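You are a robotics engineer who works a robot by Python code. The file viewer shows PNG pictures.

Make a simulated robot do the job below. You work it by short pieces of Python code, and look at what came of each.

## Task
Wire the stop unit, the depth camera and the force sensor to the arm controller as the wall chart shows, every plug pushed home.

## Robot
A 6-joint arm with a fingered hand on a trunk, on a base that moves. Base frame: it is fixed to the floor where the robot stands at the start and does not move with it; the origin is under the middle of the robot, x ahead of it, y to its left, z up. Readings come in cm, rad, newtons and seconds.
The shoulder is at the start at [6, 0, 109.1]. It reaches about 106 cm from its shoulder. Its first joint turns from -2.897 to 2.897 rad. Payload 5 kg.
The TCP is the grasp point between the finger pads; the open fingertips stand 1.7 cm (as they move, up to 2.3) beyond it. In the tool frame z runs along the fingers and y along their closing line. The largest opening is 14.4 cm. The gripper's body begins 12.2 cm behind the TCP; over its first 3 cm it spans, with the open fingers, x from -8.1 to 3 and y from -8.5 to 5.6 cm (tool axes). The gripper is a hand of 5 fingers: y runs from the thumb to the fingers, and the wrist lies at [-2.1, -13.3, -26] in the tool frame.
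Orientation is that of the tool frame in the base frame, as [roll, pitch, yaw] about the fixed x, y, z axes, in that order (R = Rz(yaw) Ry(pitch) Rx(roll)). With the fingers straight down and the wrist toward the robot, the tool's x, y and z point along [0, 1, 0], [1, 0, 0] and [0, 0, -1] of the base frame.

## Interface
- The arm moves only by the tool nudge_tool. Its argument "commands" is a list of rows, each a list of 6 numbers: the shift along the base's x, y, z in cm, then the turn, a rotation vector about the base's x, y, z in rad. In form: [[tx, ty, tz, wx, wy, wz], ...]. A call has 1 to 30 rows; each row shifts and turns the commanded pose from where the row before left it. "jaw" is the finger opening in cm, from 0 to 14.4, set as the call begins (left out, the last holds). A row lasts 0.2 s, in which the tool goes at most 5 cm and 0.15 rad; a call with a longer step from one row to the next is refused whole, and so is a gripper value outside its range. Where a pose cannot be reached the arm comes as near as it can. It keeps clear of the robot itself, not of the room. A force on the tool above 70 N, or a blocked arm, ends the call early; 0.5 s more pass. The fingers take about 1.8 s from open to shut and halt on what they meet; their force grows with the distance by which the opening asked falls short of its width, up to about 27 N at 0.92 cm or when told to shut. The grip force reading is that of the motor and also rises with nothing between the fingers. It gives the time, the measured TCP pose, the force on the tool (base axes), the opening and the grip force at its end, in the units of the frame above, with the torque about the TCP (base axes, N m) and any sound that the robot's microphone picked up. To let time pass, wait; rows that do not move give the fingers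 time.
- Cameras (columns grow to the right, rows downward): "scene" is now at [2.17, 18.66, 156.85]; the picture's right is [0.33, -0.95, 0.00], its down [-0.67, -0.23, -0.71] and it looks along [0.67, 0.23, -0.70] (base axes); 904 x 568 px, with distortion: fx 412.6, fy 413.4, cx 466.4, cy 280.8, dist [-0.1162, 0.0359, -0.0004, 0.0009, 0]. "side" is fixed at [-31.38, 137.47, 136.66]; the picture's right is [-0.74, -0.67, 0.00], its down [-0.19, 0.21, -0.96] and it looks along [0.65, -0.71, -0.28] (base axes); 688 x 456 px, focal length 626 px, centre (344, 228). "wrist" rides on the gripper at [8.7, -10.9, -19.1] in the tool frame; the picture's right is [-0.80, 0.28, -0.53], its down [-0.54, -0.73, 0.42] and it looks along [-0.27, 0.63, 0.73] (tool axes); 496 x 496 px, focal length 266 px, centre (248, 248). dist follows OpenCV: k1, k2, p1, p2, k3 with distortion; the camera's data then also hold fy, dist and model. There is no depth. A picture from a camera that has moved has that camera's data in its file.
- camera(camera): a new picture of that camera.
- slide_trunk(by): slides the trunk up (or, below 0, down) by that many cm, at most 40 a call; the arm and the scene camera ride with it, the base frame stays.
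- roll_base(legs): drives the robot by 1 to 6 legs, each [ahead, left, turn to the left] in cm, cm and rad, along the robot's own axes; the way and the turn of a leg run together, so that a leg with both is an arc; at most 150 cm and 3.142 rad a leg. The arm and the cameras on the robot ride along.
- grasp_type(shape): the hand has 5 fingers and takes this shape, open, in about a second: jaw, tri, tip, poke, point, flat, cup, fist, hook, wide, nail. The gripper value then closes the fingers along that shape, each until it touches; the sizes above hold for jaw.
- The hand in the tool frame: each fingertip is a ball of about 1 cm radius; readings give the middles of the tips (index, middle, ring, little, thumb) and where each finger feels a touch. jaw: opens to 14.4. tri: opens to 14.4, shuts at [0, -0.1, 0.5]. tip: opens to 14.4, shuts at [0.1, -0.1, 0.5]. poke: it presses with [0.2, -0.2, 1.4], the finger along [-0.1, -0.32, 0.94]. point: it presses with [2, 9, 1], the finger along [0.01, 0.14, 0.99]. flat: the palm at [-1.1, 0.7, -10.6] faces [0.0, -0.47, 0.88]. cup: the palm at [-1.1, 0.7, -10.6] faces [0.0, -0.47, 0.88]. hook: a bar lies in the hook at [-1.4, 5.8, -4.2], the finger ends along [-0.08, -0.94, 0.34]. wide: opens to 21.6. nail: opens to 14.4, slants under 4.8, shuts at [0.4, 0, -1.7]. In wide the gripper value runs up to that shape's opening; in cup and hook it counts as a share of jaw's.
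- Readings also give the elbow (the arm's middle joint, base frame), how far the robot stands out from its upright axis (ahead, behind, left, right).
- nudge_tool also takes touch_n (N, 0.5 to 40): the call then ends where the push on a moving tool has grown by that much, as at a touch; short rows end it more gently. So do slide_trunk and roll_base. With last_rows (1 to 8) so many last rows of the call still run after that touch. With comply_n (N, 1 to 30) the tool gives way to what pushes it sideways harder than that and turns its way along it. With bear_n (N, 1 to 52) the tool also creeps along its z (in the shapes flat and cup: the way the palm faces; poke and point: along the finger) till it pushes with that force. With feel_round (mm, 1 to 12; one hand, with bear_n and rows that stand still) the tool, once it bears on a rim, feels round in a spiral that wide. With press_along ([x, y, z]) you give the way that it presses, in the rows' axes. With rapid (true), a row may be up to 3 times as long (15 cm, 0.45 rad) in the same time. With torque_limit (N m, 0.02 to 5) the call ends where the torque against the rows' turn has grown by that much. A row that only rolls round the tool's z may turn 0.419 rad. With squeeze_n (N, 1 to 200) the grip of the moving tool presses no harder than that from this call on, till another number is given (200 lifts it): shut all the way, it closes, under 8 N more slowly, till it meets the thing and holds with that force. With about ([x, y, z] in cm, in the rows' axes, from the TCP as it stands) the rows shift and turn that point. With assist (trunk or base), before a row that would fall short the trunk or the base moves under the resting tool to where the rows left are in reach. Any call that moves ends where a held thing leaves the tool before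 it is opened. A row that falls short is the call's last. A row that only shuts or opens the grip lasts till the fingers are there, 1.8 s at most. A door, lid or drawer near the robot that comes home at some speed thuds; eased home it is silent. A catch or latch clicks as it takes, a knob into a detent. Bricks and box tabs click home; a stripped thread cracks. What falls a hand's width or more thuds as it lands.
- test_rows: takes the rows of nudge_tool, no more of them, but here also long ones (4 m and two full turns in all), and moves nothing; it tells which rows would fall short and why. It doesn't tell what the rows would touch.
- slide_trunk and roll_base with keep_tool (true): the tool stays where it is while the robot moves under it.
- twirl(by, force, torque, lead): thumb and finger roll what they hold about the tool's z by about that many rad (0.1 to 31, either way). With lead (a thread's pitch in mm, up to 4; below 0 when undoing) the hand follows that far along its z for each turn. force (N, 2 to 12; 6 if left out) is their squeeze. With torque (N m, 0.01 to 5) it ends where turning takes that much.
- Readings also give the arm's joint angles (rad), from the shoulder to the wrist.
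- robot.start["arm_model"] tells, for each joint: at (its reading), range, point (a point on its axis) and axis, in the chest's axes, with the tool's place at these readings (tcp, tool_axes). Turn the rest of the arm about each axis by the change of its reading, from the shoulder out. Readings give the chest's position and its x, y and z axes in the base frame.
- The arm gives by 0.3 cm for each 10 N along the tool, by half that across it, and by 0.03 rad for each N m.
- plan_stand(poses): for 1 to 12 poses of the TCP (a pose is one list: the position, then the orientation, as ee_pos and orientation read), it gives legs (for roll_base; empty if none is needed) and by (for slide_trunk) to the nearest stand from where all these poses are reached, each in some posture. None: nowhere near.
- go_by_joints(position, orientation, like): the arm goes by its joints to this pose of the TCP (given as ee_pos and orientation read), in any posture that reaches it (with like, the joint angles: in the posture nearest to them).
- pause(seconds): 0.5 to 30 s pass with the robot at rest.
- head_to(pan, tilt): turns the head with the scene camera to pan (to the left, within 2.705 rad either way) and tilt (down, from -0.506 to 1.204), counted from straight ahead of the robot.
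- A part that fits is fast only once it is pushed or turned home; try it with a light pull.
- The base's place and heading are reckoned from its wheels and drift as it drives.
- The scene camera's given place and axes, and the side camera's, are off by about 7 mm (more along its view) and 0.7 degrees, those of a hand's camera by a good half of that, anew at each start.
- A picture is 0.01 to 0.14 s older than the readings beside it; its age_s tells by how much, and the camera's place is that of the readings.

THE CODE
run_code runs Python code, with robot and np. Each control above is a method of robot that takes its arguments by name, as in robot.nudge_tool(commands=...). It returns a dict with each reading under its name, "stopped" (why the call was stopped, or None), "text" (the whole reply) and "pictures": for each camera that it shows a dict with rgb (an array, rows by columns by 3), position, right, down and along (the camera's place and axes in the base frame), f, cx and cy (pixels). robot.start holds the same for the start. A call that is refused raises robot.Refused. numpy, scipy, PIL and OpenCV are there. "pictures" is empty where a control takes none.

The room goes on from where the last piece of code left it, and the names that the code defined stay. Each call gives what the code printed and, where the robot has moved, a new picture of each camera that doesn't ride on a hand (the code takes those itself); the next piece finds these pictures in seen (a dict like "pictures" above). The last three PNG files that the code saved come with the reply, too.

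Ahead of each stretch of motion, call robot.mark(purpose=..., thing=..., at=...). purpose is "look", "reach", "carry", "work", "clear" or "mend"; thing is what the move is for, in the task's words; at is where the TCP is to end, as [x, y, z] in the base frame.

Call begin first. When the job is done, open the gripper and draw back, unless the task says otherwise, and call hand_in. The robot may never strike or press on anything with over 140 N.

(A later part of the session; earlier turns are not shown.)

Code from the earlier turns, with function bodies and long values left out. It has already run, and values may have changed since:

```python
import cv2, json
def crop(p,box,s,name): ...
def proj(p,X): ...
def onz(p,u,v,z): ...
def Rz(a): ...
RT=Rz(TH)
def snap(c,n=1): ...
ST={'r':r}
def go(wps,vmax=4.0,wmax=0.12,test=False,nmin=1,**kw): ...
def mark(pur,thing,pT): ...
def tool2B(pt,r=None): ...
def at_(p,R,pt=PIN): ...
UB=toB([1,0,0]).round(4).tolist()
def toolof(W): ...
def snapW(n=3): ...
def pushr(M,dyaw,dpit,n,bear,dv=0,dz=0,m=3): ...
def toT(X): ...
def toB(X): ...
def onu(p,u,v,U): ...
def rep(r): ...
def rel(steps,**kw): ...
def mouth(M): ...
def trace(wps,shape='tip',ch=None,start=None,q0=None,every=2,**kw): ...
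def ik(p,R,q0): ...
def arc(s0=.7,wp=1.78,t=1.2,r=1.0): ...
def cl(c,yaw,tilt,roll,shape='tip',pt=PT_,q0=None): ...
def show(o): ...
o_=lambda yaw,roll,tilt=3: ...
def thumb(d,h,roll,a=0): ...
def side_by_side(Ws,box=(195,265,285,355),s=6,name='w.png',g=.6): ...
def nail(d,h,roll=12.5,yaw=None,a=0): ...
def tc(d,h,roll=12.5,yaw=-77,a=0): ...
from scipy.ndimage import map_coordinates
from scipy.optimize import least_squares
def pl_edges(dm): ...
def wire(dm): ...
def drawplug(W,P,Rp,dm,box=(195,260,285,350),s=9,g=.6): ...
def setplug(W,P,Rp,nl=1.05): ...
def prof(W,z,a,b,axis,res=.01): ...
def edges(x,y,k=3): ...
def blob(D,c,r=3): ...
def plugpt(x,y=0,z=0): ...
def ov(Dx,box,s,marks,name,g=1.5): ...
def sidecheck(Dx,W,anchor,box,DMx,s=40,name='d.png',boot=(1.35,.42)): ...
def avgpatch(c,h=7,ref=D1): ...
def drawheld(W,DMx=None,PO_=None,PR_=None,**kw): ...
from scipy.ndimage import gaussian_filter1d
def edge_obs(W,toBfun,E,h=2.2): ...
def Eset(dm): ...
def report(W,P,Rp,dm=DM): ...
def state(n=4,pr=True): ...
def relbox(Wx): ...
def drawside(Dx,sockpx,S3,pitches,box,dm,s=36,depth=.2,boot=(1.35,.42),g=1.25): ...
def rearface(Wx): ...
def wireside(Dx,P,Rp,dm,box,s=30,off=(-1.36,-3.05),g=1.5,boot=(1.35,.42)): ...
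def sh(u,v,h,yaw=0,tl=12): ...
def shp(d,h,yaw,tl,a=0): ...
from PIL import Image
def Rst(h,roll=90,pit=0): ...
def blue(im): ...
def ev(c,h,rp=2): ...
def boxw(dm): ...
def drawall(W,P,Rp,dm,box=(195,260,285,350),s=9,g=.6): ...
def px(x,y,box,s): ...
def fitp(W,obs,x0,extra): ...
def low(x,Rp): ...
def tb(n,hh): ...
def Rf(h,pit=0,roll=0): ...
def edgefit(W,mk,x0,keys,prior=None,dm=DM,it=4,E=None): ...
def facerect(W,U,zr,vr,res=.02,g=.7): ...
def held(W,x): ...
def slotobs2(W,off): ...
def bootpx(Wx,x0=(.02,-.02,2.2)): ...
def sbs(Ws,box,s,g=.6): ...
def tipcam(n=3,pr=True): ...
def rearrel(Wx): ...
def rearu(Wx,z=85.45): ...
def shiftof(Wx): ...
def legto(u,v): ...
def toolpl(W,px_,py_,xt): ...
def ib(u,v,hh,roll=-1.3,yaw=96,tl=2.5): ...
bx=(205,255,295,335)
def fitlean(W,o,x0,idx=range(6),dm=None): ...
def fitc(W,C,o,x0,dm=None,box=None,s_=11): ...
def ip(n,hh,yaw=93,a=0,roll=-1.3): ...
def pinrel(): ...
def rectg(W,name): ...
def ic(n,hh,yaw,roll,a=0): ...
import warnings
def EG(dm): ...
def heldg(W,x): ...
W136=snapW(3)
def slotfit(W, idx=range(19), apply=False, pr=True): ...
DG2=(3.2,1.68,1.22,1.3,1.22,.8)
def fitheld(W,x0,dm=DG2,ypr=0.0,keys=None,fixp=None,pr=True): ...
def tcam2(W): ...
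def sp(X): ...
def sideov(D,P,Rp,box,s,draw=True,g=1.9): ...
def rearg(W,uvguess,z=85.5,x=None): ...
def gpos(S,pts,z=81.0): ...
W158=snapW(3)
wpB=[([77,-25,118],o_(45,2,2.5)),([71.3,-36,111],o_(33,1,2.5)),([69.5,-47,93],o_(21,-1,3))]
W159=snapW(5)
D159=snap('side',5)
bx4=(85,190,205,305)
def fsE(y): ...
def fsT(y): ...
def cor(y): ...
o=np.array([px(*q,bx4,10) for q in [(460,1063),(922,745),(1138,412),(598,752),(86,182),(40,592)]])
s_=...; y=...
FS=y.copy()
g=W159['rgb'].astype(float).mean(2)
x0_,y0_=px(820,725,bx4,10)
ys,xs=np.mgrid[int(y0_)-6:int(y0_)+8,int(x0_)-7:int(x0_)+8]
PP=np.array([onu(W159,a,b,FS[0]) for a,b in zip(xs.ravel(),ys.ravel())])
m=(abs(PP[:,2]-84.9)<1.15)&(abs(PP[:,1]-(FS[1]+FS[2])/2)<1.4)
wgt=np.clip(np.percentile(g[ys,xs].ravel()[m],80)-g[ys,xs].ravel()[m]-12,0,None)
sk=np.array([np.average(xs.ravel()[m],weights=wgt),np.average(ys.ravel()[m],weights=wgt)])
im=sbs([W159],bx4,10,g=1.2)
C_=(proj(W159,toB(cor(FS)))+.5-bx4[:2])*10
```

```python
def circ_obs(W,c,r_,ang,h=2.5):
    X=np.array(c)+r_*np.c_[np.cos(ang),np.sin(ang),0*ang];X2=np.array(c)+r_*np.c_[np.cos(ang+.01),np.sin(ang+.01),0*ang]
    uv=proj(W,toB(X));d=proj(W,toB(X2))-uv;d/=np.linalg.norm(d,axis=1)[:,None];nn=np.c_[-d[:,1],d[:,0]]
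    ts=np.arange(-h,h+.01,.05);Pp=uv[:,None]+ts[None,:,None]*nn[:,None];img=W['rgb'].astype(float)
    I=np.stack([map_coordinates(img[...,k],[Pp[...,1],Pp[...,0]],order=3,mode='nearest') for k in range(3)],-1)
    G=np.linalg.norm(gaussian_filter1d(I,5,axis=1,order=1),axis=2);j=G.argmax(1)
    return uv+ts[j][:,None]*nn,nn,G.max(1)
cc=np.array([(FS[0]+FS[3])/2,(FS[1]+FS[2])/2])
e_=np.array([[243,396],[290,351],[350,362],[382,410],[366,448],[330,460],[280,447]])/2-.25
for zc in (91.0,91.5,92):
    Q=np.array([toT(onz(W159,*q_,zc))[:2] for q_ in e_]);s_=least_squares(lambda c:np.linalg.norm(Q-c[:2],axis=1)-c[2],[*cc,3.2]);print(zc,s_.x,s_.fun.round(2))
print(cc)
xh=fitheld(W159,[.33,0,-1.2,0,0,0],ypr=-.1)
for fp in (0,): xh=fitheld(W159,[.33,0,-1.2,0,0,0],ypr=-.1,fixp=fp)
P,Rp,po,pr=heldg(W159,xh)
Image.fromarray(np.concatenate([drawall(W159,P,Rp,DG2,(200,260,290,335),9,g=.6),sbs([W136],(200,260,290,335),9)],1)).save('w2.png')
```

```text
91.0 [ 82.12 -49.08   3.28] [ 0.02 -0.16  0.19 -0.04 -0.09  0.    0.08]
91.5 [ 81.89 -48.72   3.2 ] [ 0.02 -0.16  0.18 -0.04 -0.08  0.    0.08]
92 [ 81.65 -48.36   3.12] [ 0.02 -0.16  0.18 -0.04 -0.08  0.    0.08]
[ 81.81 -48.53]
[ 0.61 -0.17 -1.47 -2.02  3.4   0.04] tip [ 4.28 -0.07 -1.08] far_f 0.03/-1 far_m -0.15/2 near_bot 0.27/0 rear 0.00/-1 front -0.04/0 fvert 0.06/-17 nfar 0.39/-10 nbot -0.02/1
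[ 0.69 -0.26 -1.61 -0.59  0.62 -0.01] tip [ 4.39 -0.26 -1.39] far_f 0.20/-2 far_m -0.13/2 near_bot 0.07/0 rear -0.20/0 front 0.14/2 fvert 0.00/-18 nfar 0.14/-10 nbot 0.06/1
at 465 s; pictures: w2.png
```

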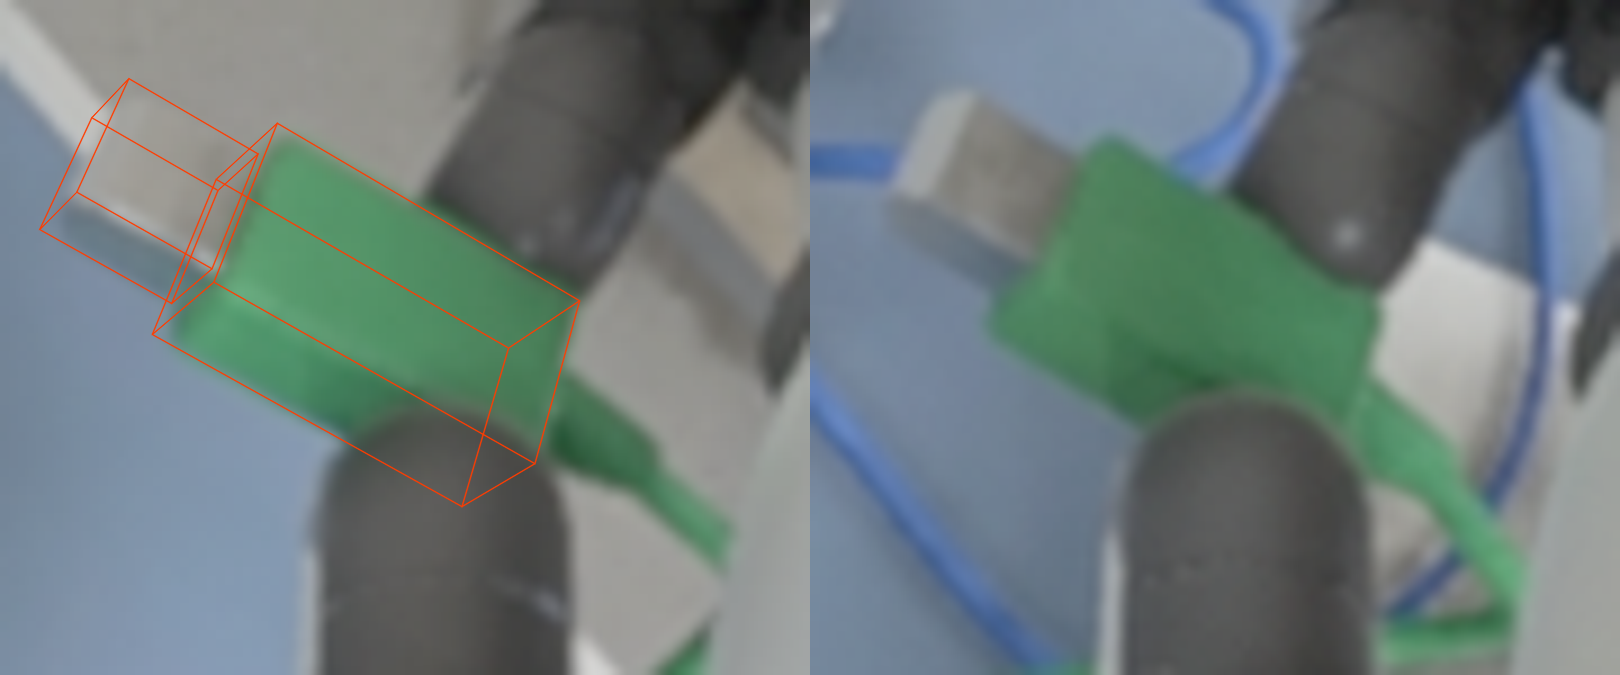

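```python
xh=np.array([.55,-.08,-1.32,-1.7,2.5,0]);P,Rp,PO,PR=heldg(W159,xh);TIP=PO+PR@[1.28,0,0];print(TIP)
SK=np.array([78.05,-48.55,84.95])
Rin=Rz(np.radians(5.5))@Rf(0,-.5)@PR.T
w=[at_([76.3,-48.0,87.5],Rz(np.radians(3))@Rin,TIP),at_(SK+[-.75,.2,.1],Rin,TIP)]
q=trace(w,'nail',vmax=2,every=3)
r=go(w,vmax=2,wmax=.07)
W160=snapW(4);D160=snap('side',10)
crop(W160,(0,0,496,496),2,'w.png')
Image.fromarray(sbs([D160],(380,185,425,222),24,g=.8)).save('s.png')
Image.fromarray(sbs([W159,W160],bx,8)).save('w2.png')
```

```text
[ 4.21 -0.   -0.99]
0 [ 69.5 -47.1  92.5] [ 0.11  0.64  0.    1.69 -1.16  0.57  1.5 ] err 0.0 card 9.9 0 box 7.1 21 wall 20.6
3 [ 71.3 -48.4  88.4] [ 0.1   0.77  0.    1.59 -1.24  0.63  1.68] err 0.0 card 7.1 0 box 4.5 20 wall 17.8
6 [ 73.  -48.9  84.2] [ 0.07  0.91  0.    1.47 -1.27  0.7   1.78] err 0.0 card 5.4 0 box 2.7 20 wall 15.0
7 [ 73.2 -48.9  83.7] [ 0.07  0.92  0.    1.45 -1.27  0.71  1.79] err 0.0 card 5.3 0 box 2.4 20 wall 14.7
t 467.2 TCP [ 73.44 -48.81  83.59] yaw 6.6 z [ 0.1  -0.03 -0.99] F [ 0.67 -0.21 -1.1 ] M [ 0.03  0.01 -0.01] w 1.22 g 19.5
   tips [0.45, 1.53, -1.69] [0.45, -1.75, -1.88] = [ 73.88 -50.24  85.37] [ 73.49 -46.98  85.44] q [0.068, 0.929, 0.0, 1.443, -1.279, 0.719, 1.792]
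   > touch: [[0.44, 0.78, -1.74], -, -, -, [0.31, -0.98, -1.76]]
at 467 s; pictures: scene, side, w.png, s.png, w2.png
```

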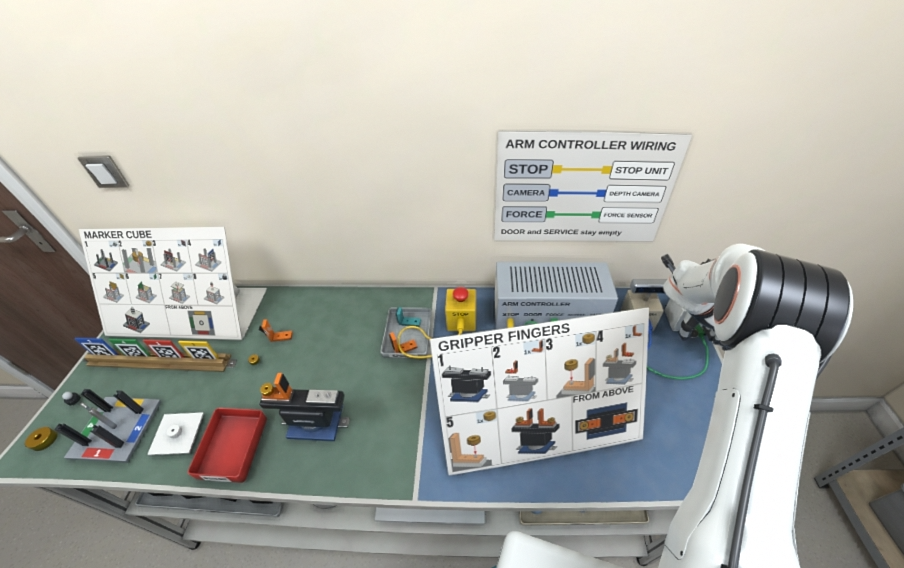

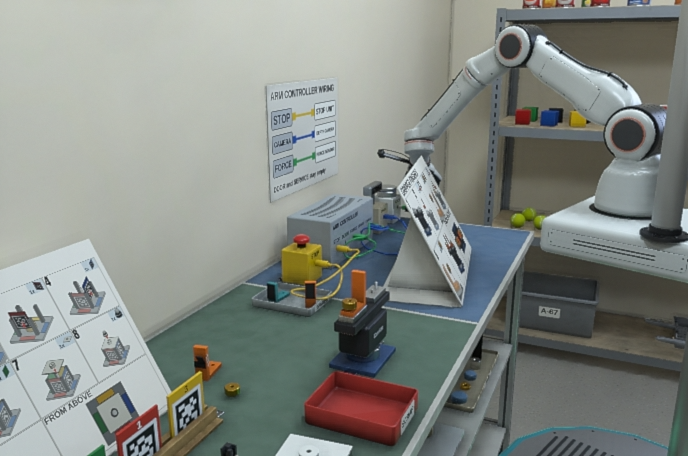

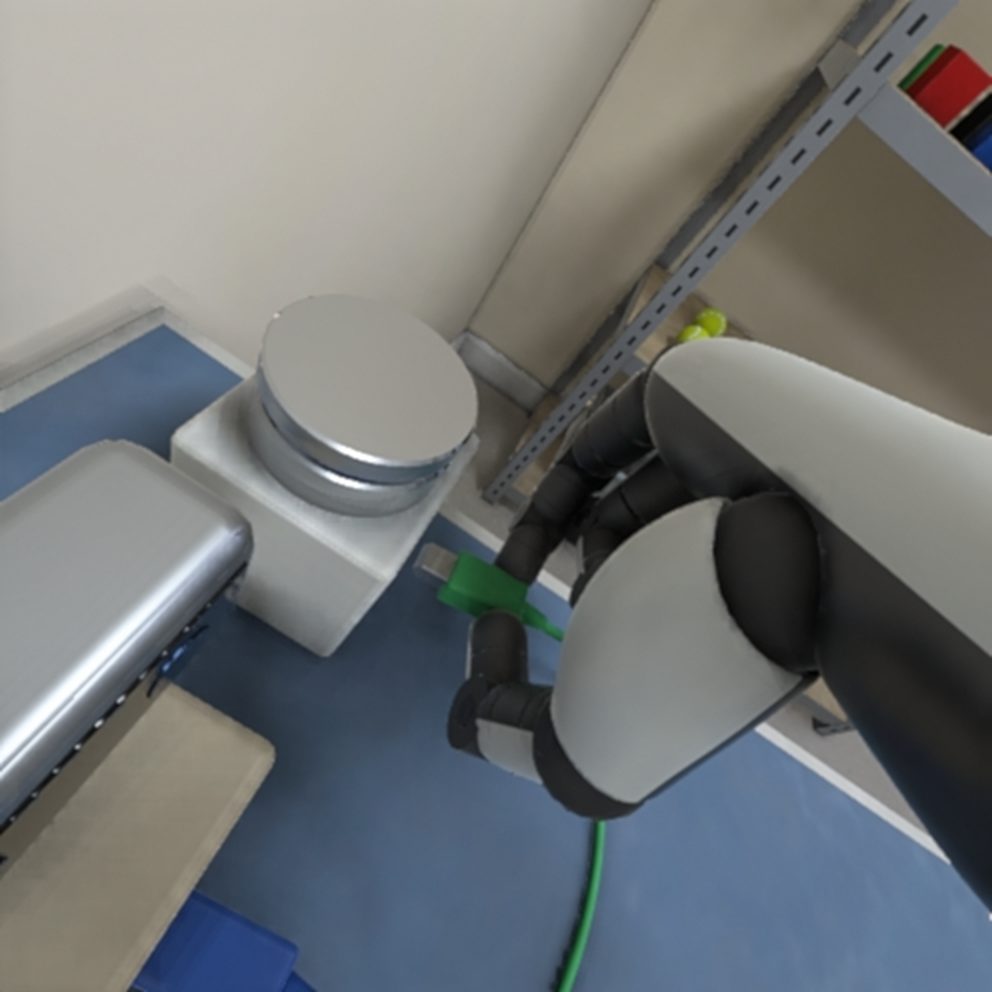

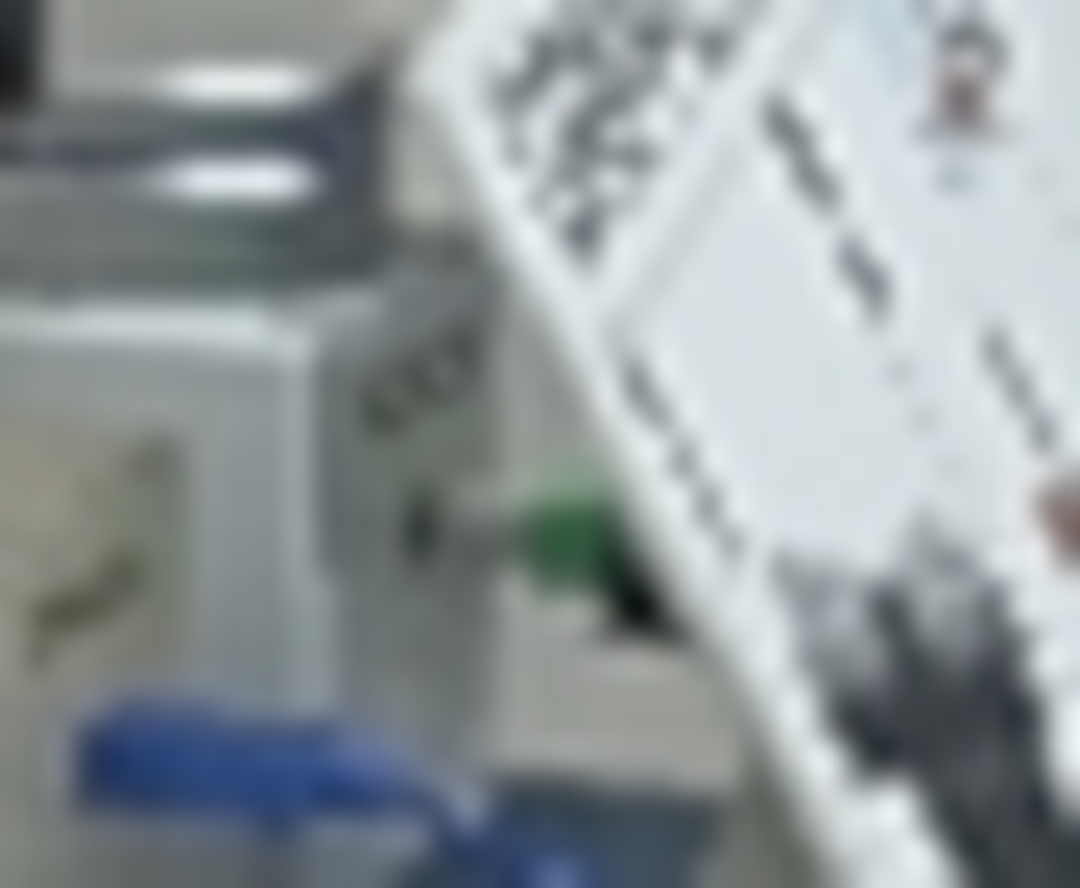

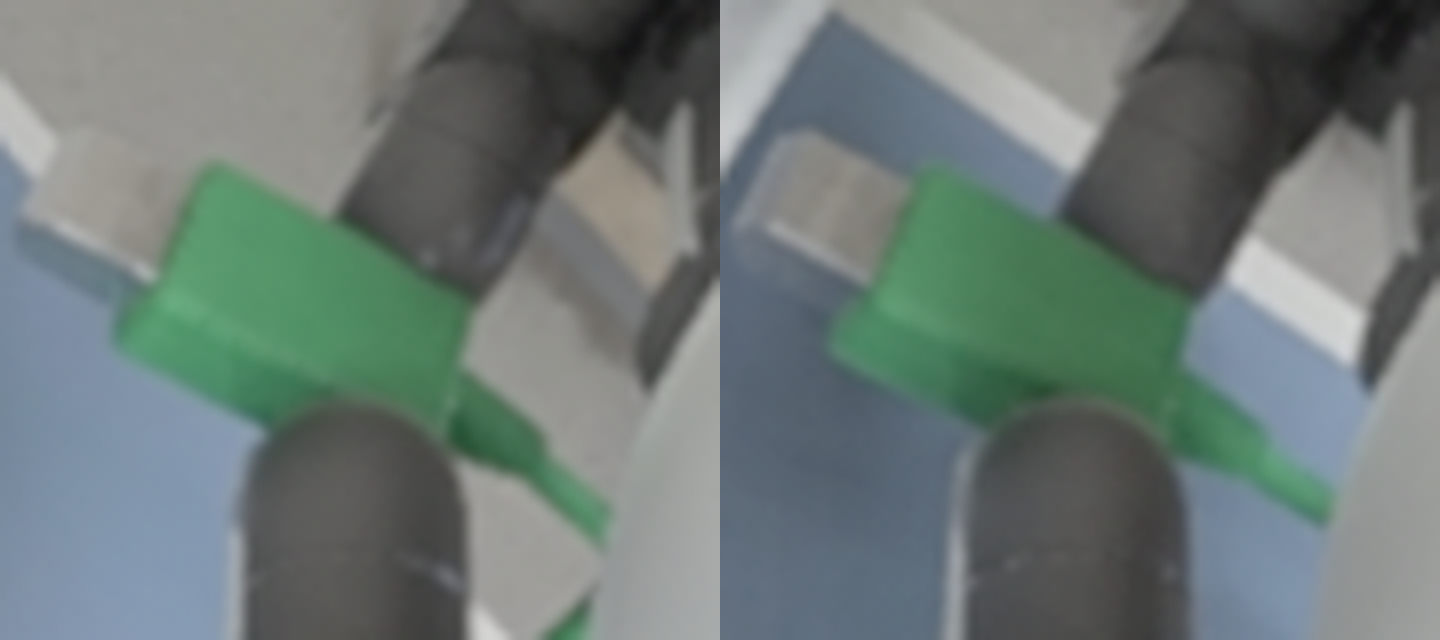

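```python
def fsE2(y):
    uF,vL,vR,uB,zT=y[:5];b=.12;z0=80.04
    return {'bl':([uF+.6,vL,z0+b],[uF+3.5,vL,z0+b]),'lf':([uF,vL-b,z0+.6],[uF,vL-b,zT-1.]),
      'tf':([uF,vL-1.,zT-b],[uF,vL-4.2,zT-b]),'tb':([uB-b,vL-.5,zT],[uB-b,vL-3.2,zT])}
def fsloc(W,d0=(0,0,0),zp=.15,keys=None,pr=True,yaw=True):
    d=np.array(list(d0)+[0.],float);E={k:np.array(v) for k,v in fsE2(FS).items() if not keys or k in keys}
    def T(d,X):
        y=FS.copy();y[5]+=d[3];return fsT(y)(X)+d[:3]
    for it in range(4):
        ob=edge_obs(W,lambda X:toB(T(d,X)),E,h=4 if it<2 else 1.5)
        f=lambda dd:np.concatenate([((proj(W,toB(T(dd,X)))-uv)@nn)/np.sqrt(len(X)/4) for X,uv,nn,off,g in ob.values()]+[[dd[2]/zp*.3,dd[3]*(.3 if yaw else 10)]])
        s_=least_squares(f,d,loss='soft_l1',f_scale=.3);d=s_.x
    if pr: print('box shift',d.round(2),{k:round(float(o[3].mean()),2) for k,o in ob.items()})
    return d
d=fsloc(W160)
bx5=(75,140,275,340)
im=sbs([W160],bx5,5,g=1.0)
C_=(proj(W160,toB(cor(FS)+d[:3]))+.5-bx5[:2])*5
for a,b in [(0,1),(1,2),(2,3),(3,0),(3,4),(4,5),(5,0)]: cv2.line(im,tuple(C_[a].astype(int)),tuple(C_[b].astype(int)),(255,60,0),1)
# disc by two views
def discfit(Ws,c0):
    c=np.array(c0,float)
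    for it in range(4):
        ob=[(W,)+circ_obs(W,c[:3],c[3],an_,h=4 if it<2 else 1.5)+(an_,) for W,an_ in Ws]
        def f(c):
            return np.concatenate([np.sum((proj(W,toB(c[:3]+c[3]*np.c_[np.cos(an_),np.sin(an_),0*an_]))-uv)*nn,1) for W,uv,nn,g,an_ in ob])
        s_=least_squares(f,c,loss='soft_l1',f_scale=.3);c=s_.x
    print('disc',c,np.sqrt(np.mean(s_.fun**2)).round(2));return c
an_=np.radians(np.arange(0,360,6.))
c=discfit([(W159,an_),(W160,an_)],[81.85,-48.6,91.65,3.2])
for a in an_: cv2.circle(im,tuple(((proj(W160,toB(c[:3]+c[3]*np.array([np.cos(a),np.sin(a),0])))+.5-bx5[:2])*5).astype(int)),1,(0,255,0),-1)
Image.fromarray(im).save('w.png')
xh2=fitheld(W160,xh,ypr=-.1)
g=D159['rgb'].astype(float).mean(2)[203:211,395:401];w_=np.clip(np.median(g)-g-8,0,None);ys,xs=np.mgrid[203:211,395:401];skD=np.array([(xs*w_).sum(),(ys*w_).sum()])/w_.sum();print(skD)
an=skD-proj(D160,toB(SK+d[:3]));P,Rp=heldg(W160,xh)[:2];print('tip',P+Rp@[1.28,0,0]-d[:3]-SK,[ (sp(SK+e)-sp(SK)).round(2) for e in np.eye(3)])
S3=SK+d[:3];x=np.zeros(4);box=(392,199,414,214)
Image.fromarray(np.concatenate([sideov(D160,P,Rp,box,45,g=1.4),sideov(D160,P,Rp,box,45,False,g=1.4)],0)).save('s.png')
```

```text
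box shift [-0.08  0.18  0.14  0.75] {'bl': -0.0, 'lf': -0.06, 'tf': 0.05, 'tb': -0.07}
disc [ 81.85 -48.68  91.33   3.25] 0.63
[ 0.64 -0.22 -1.54 -0.47  3.04  0.07] tip [ 4.32 -0.22 -1.17] far_f 0.04/-3 far_m -0.32/2 near_bot 0.66/2 rear 0.06/-1 front -0.05/2 fvert -0.06/-16 nfar 0.05/-1 nbot 0.14/0
[396.87 206.54]
tip [-0.54  0.12 -0.04] [array([-2.86, -0.32]), array([-1.05,  0.69]), array([ 0.08, -2.95])]
at 467 s; pictures: w.png, s.png
```

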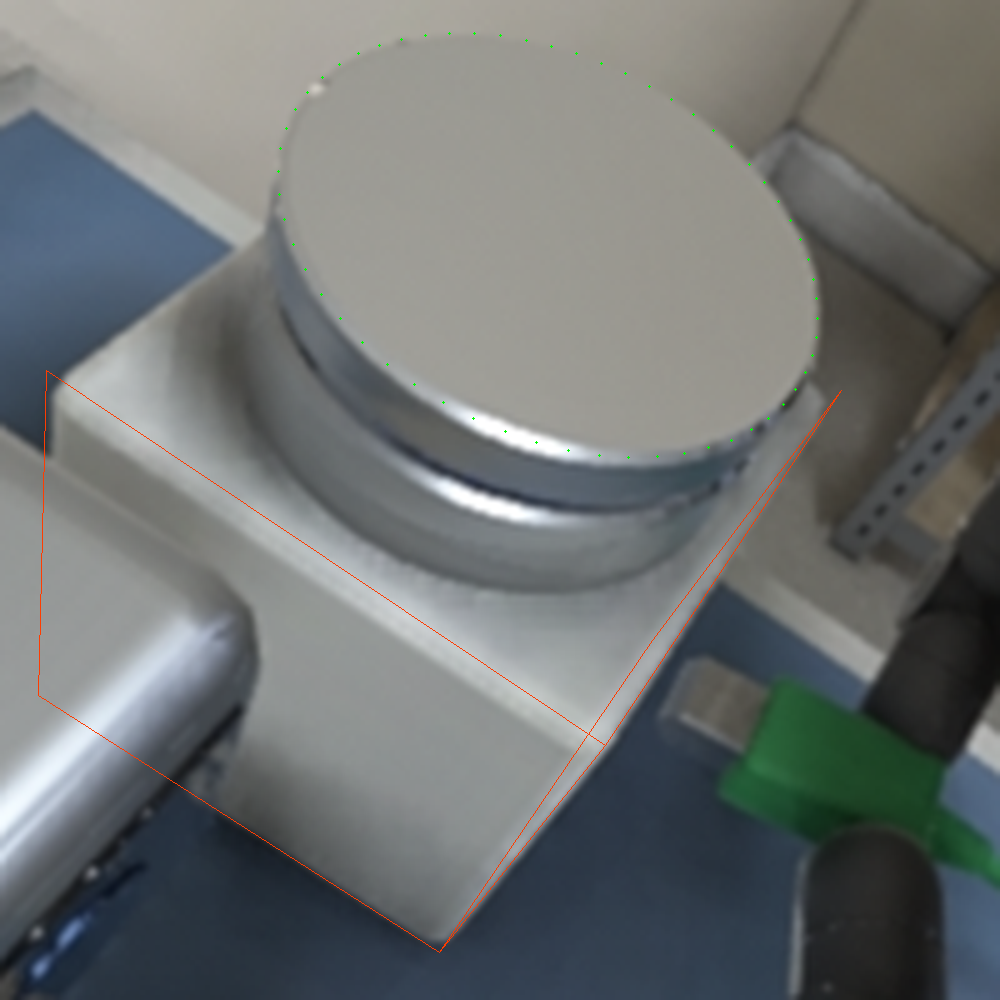

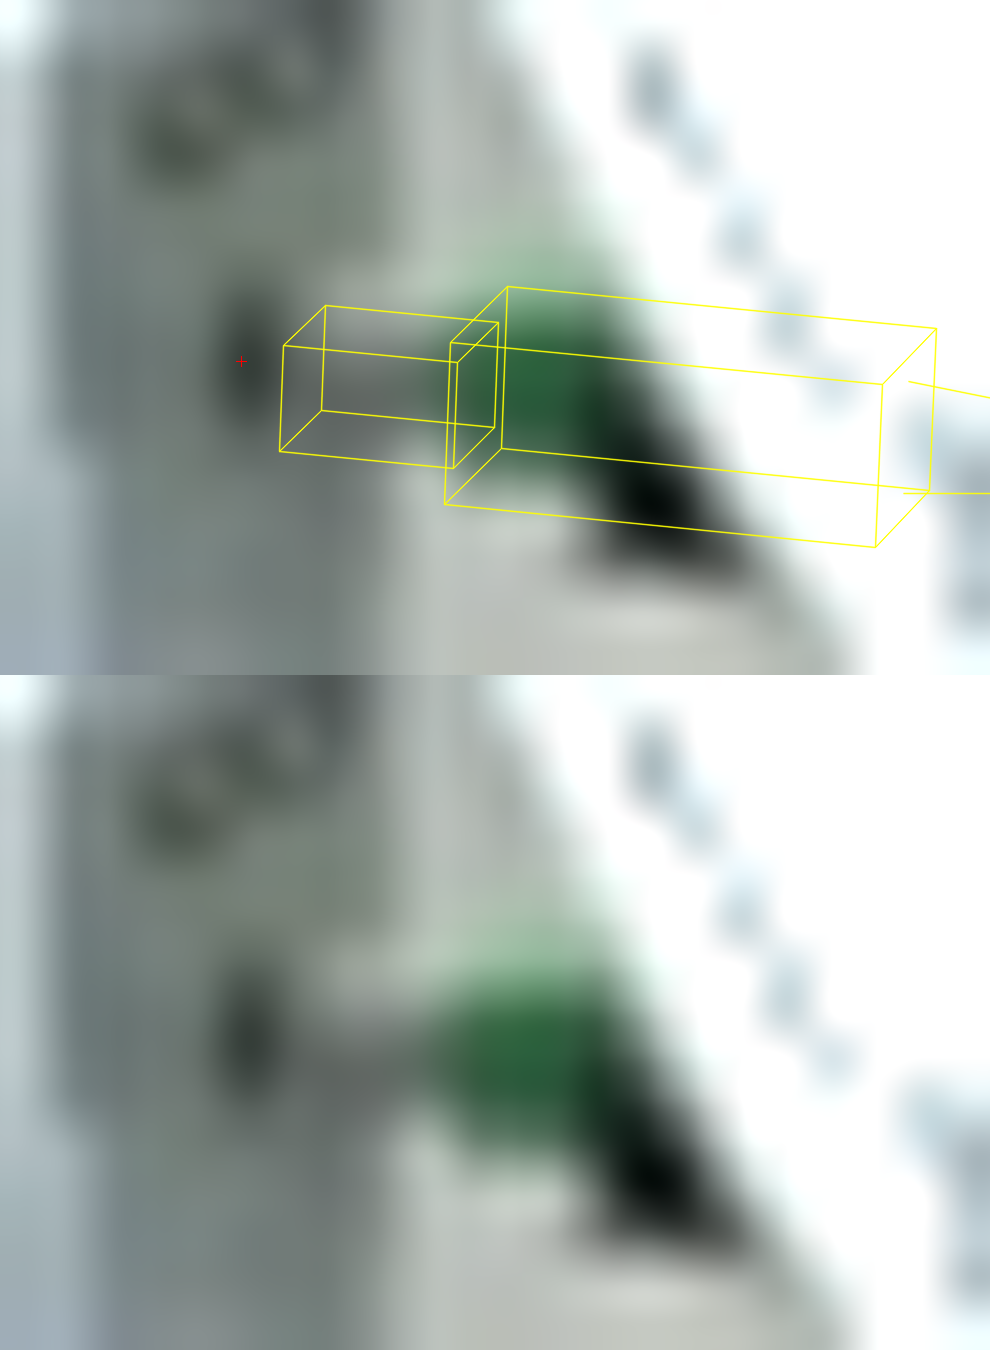

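```python
xh=xh2.copy();P,Rp,PO,PR=heldg(W160,xh);TIP=PO+PR@[1.28,0,0]
def tfs(W,pr=True):
    d=fsloc(W,pr=False,yaw=True);t,Rb=toolof(W);tp=toT(t+Rb@TIP)-d[:3]-SK
    Rw=RT.T@Rb@PR
    if pr: print('   tip rel socket',tp.round(2),'box',d.round(2),'plug yaw %.1f pitch %.1f'%(np.degrees(np.arctan2(Rw[1,0],Rw[0,0])),-np.degrees(np.arcsin(Rw[2,0]))))
    return tp
tp=tfs(W160)
mark('work','green plug into the force sensor',[75.6,-48.5,83.5])
dd=np.array([-.15,.2,0.0])-tp
r=rel([list(dd/3)]*3+[[0,0,0]],touch_n=3)
r=rel([[0.1,0,0]]*2+[[0,0,0]]*4,bear_n=2,press_along=UB)
W161=snapW(3);D161=snap('side',8);tp=tfs(W161);fitheld(W161,xh,ypr=-.2,keys=['far_f','far_m','near_bot','rear','front','fvert'])
Image.fromarray(sbs([W160,W161],bx,8)).save('w2.png')
P,Rp=heldg(W161,xh)[:2]
Image.fromarray(np.concatenate([sideov(D161,P,Rp,box,45,g=1.4),sideov(D161,P,Rp,box,45,False,g=1.4)],0)).save('s.png')
```

```text
tip rel socket [-0.5   0.35  0.15] box [-0.08  0.18  0.14  0.75] plug yaw 6.5 pitch -0.1
t 468.2 TCP [ 73.78 -49.14  83.46] yaw 6.6 z [ 0.1  -0.02 -0.99] F [ 0.01 -0.32 -0.2 ] M [-0.02  0.01 -0.01] w 1.22 g 19.6
   tips [0.45, 1.53, -1.69] [0.45, -1.75, -1.88] = [ 74.23 -50.57  85.24] [ 73.84 -47.3   85.31] q [0.07, 0.941, 0.0, 1.424, -1.271, 0.721, 1.778]
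   > touch: [[0.36, 0.78, -1.67], -, -, -, [0.34, -0.97, -1.75]]
   plug tip [ 77.89 -48.39  85.03] mean F [ 0.01 -0.32 -0.2 ]
t 469.6 TCP [ 74.1  -49.15  83.5 ] yaw 6.5 z [ 0.1  -0.02 -0.99] F [-0.57 -1.5   0.  ] M [ 0.01 -0.04  0.  ] w 1.22 g 19.9
   tips [0.45, 1.53, -1.69] [0.45, -1.75, -1.88] = [ 74.54 -50.58  85.28] [ 74.16 -47.32  85.35] q [0.068, 0.949, 0.0, 1.407, -1.26, 0.728, 1.766]
   > touch: [[0.43, 0.79, -1.73], -, -, -, [0.3, -1.0, -1.79]]
   plug tip [ 78.2  -48.42  85.08] mean F [-1.44 -1.09 -0.24]
   tip rel socket [0.26 0.11 0.02] box [-0.06 -0.01  0.2   0.52] plug yaw 6.5 pitch -0.2
[ 0.68 -0.29 -1.66  0.06  2.13  0.05] tip [ 4.37 -0.32 -1.35] far_f 0.01/-4 far_m -0.33/3 near_bot 0.45/3 rear 0.03/-1 front -0.21/4 fvert 0.22/-17
at 470 s; pictures: scene, side, w2.png, s.png
```

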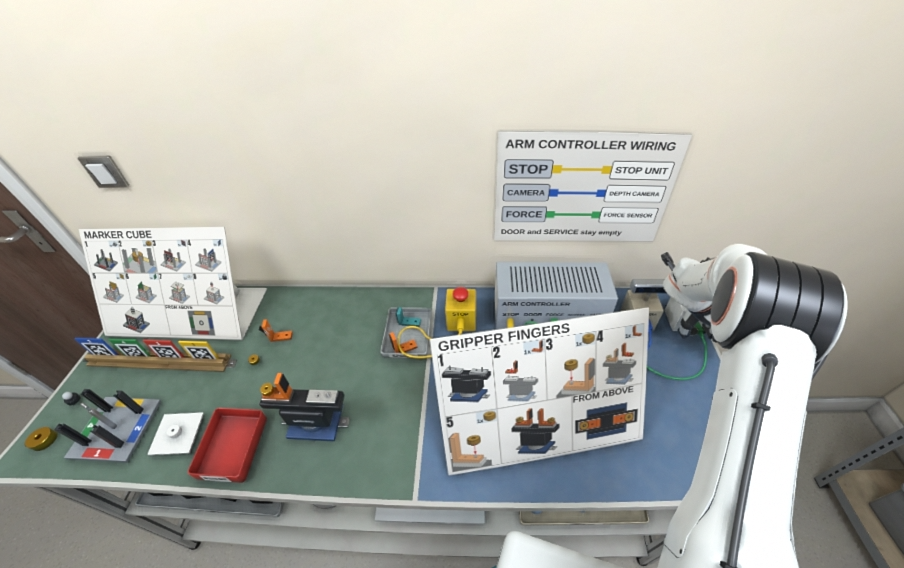

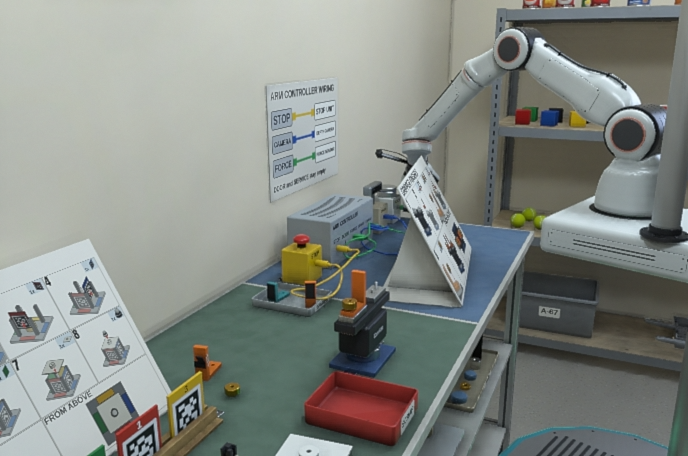

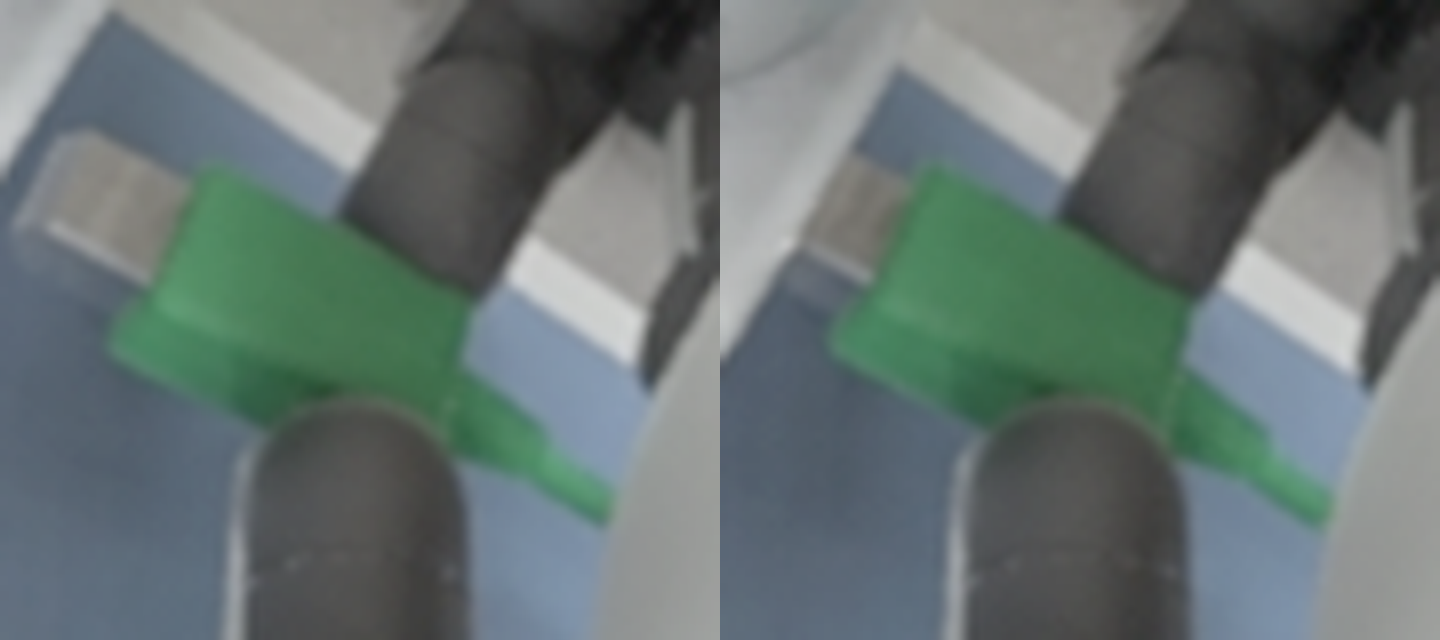

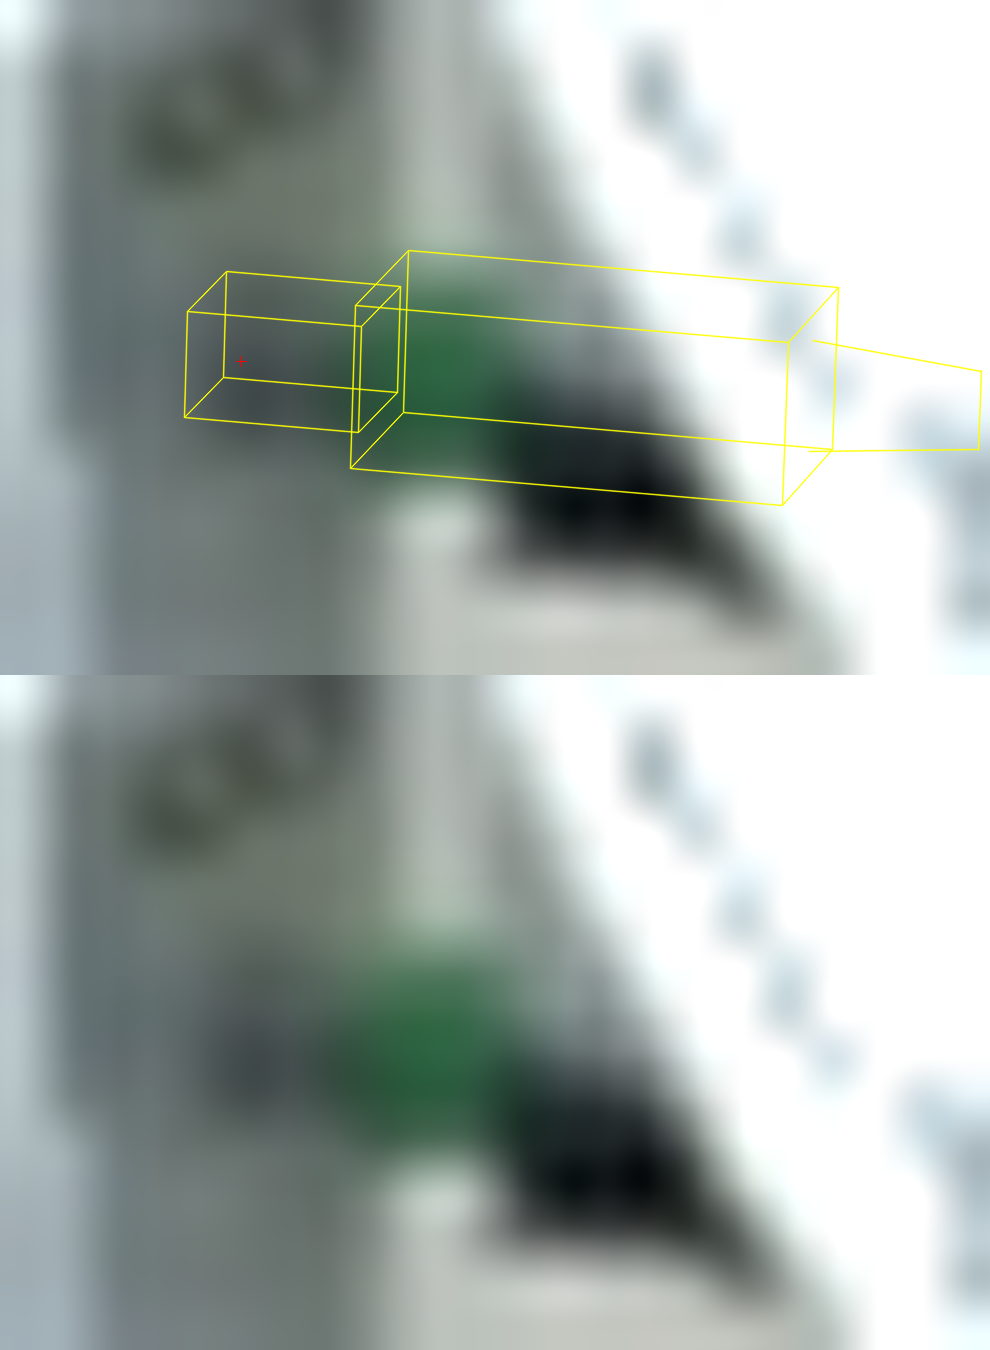

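```python
M=toT(tool2B(TIP))+[-.2,-.05,0]
r=pushr(M,-7,-1,9,6,dv=-0.1,dz=0,m=5)
W162=snapW(3);tp=tfs(W162)
Image.fromarray(sbs([W161,W162],bx,8)).save('w2.png')
```

```text
t 471.7 TCP [ 74.54 -48.67  83.26] yaw -0.3 z [ 0.12 -0.03 -0.99] F [-4.66 -1.18  0.3 ] M [ 0.03 -0.05 -0.06] w 1.22 g 20.2
   tips [0.45, 1.53, -1.69] [0.32, -1.77, -1.93] = [ 74.78 -50.15  85.04] [ 74.65 -46.84  85.15] q [0.044, 0.983, 0.0, 1.344, -1.225, 0.836, 1.789]
   > touch: [[0.44, 0.8, -1.75], -, -, -, [0.29, -0.94, -1.77]]
   plug tip [ 78.68 -48.44  84.91] mean F [-3.87 -1.38  0.38]
   mean [-3.87 -1.38  0.38] mouth (array([-4.66, -1.18,  0.3 ]), array([ 0.  ,  0.05, -0.03]))
   tip rel socket [ 0.72 -0.13 -0.  ] box [-0.07  0.03  0.04 -0.37] plug yaw -0.4 pitch -1.0
at 472 s; pictures: scene, side, w2.png
```

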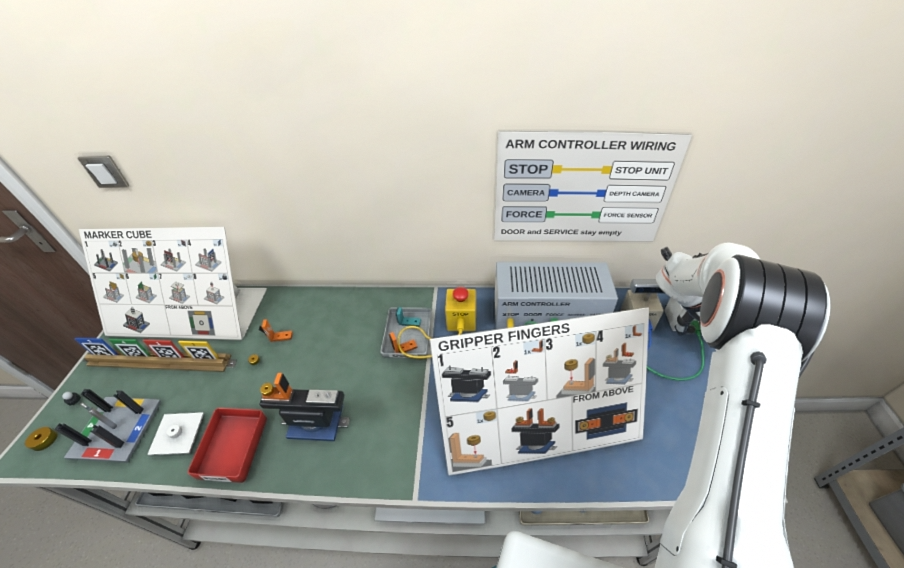

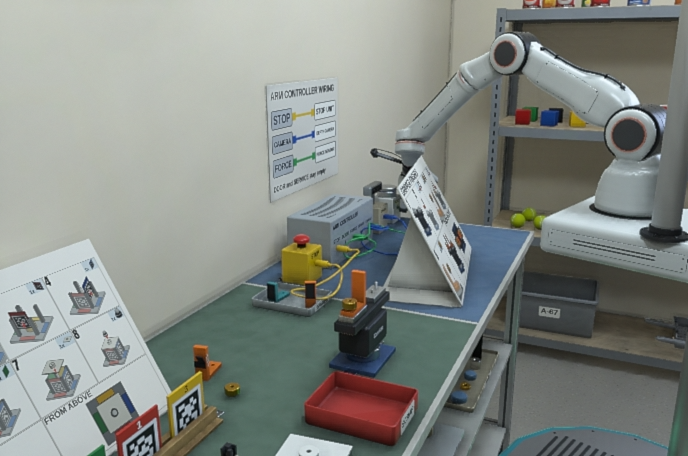

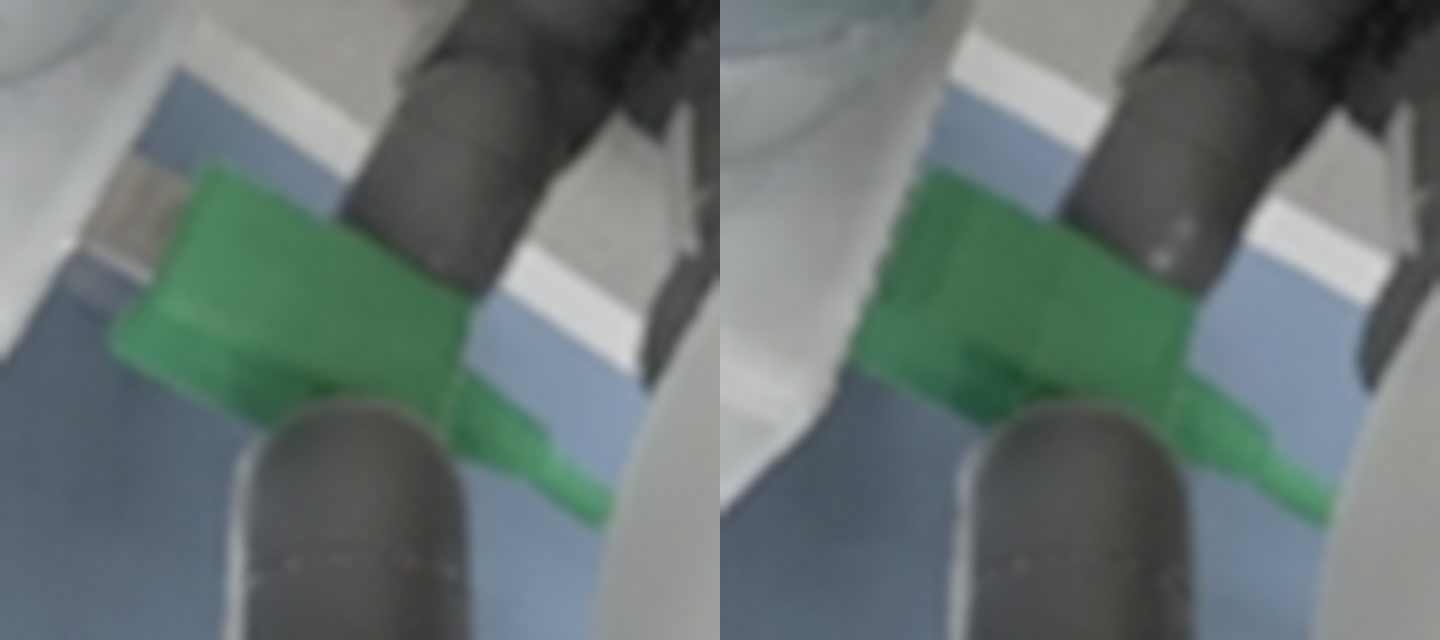

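```python
r=rel([[0.15,-0.04,0]]*2+[[0,0,0]]*8,bear_n=20,press_along=UB,squeeze_n=22,jaw=0);print(mouth(M))
W163=snapW(3);tp=tfs(W163)
Image.fromarray(sbs([W162,W163],bx,8)).save('w2.png')
```

```text
t 473.9 TCP [ 75.65 -48.8   83.36] yaw -0.7 z [ 0.12 -0.03 -0.99] F [-18.51   0.39   3.1 ] M [ 0.02 -0.33 -0.03] w 1.19 g 21.4
   tips [0.45, 1.53, -1.69] [-0.1, -1.7, -1.92] = [ 75.88 -50.28  85.14] [ 75.36 -47.03  85.2 ] q [0.04, 1.012, 0.0, 1.286, -1.203, 0.859, 1.754]
   > touch: [[0.34, 0.92, -1.71], -, -, -, [0.0, -0.93, -1.78]]
   > heard: snap
   plug tip [ 79.79 -48.59  85.02] mean F [-15.05  -0.55   2.4 ]
(array([-18.51,   0.39,   3.1 ]), array([ 0.02,  0.06, -0.1 ]))
   tip rel socket [ 1.89 -0.32 -0.26] box [-0.18  0.14  0.27 -3.25] plug yaw -0.7 pitch -1.1
at 474 s; pictures: scene, side, w2.png
```

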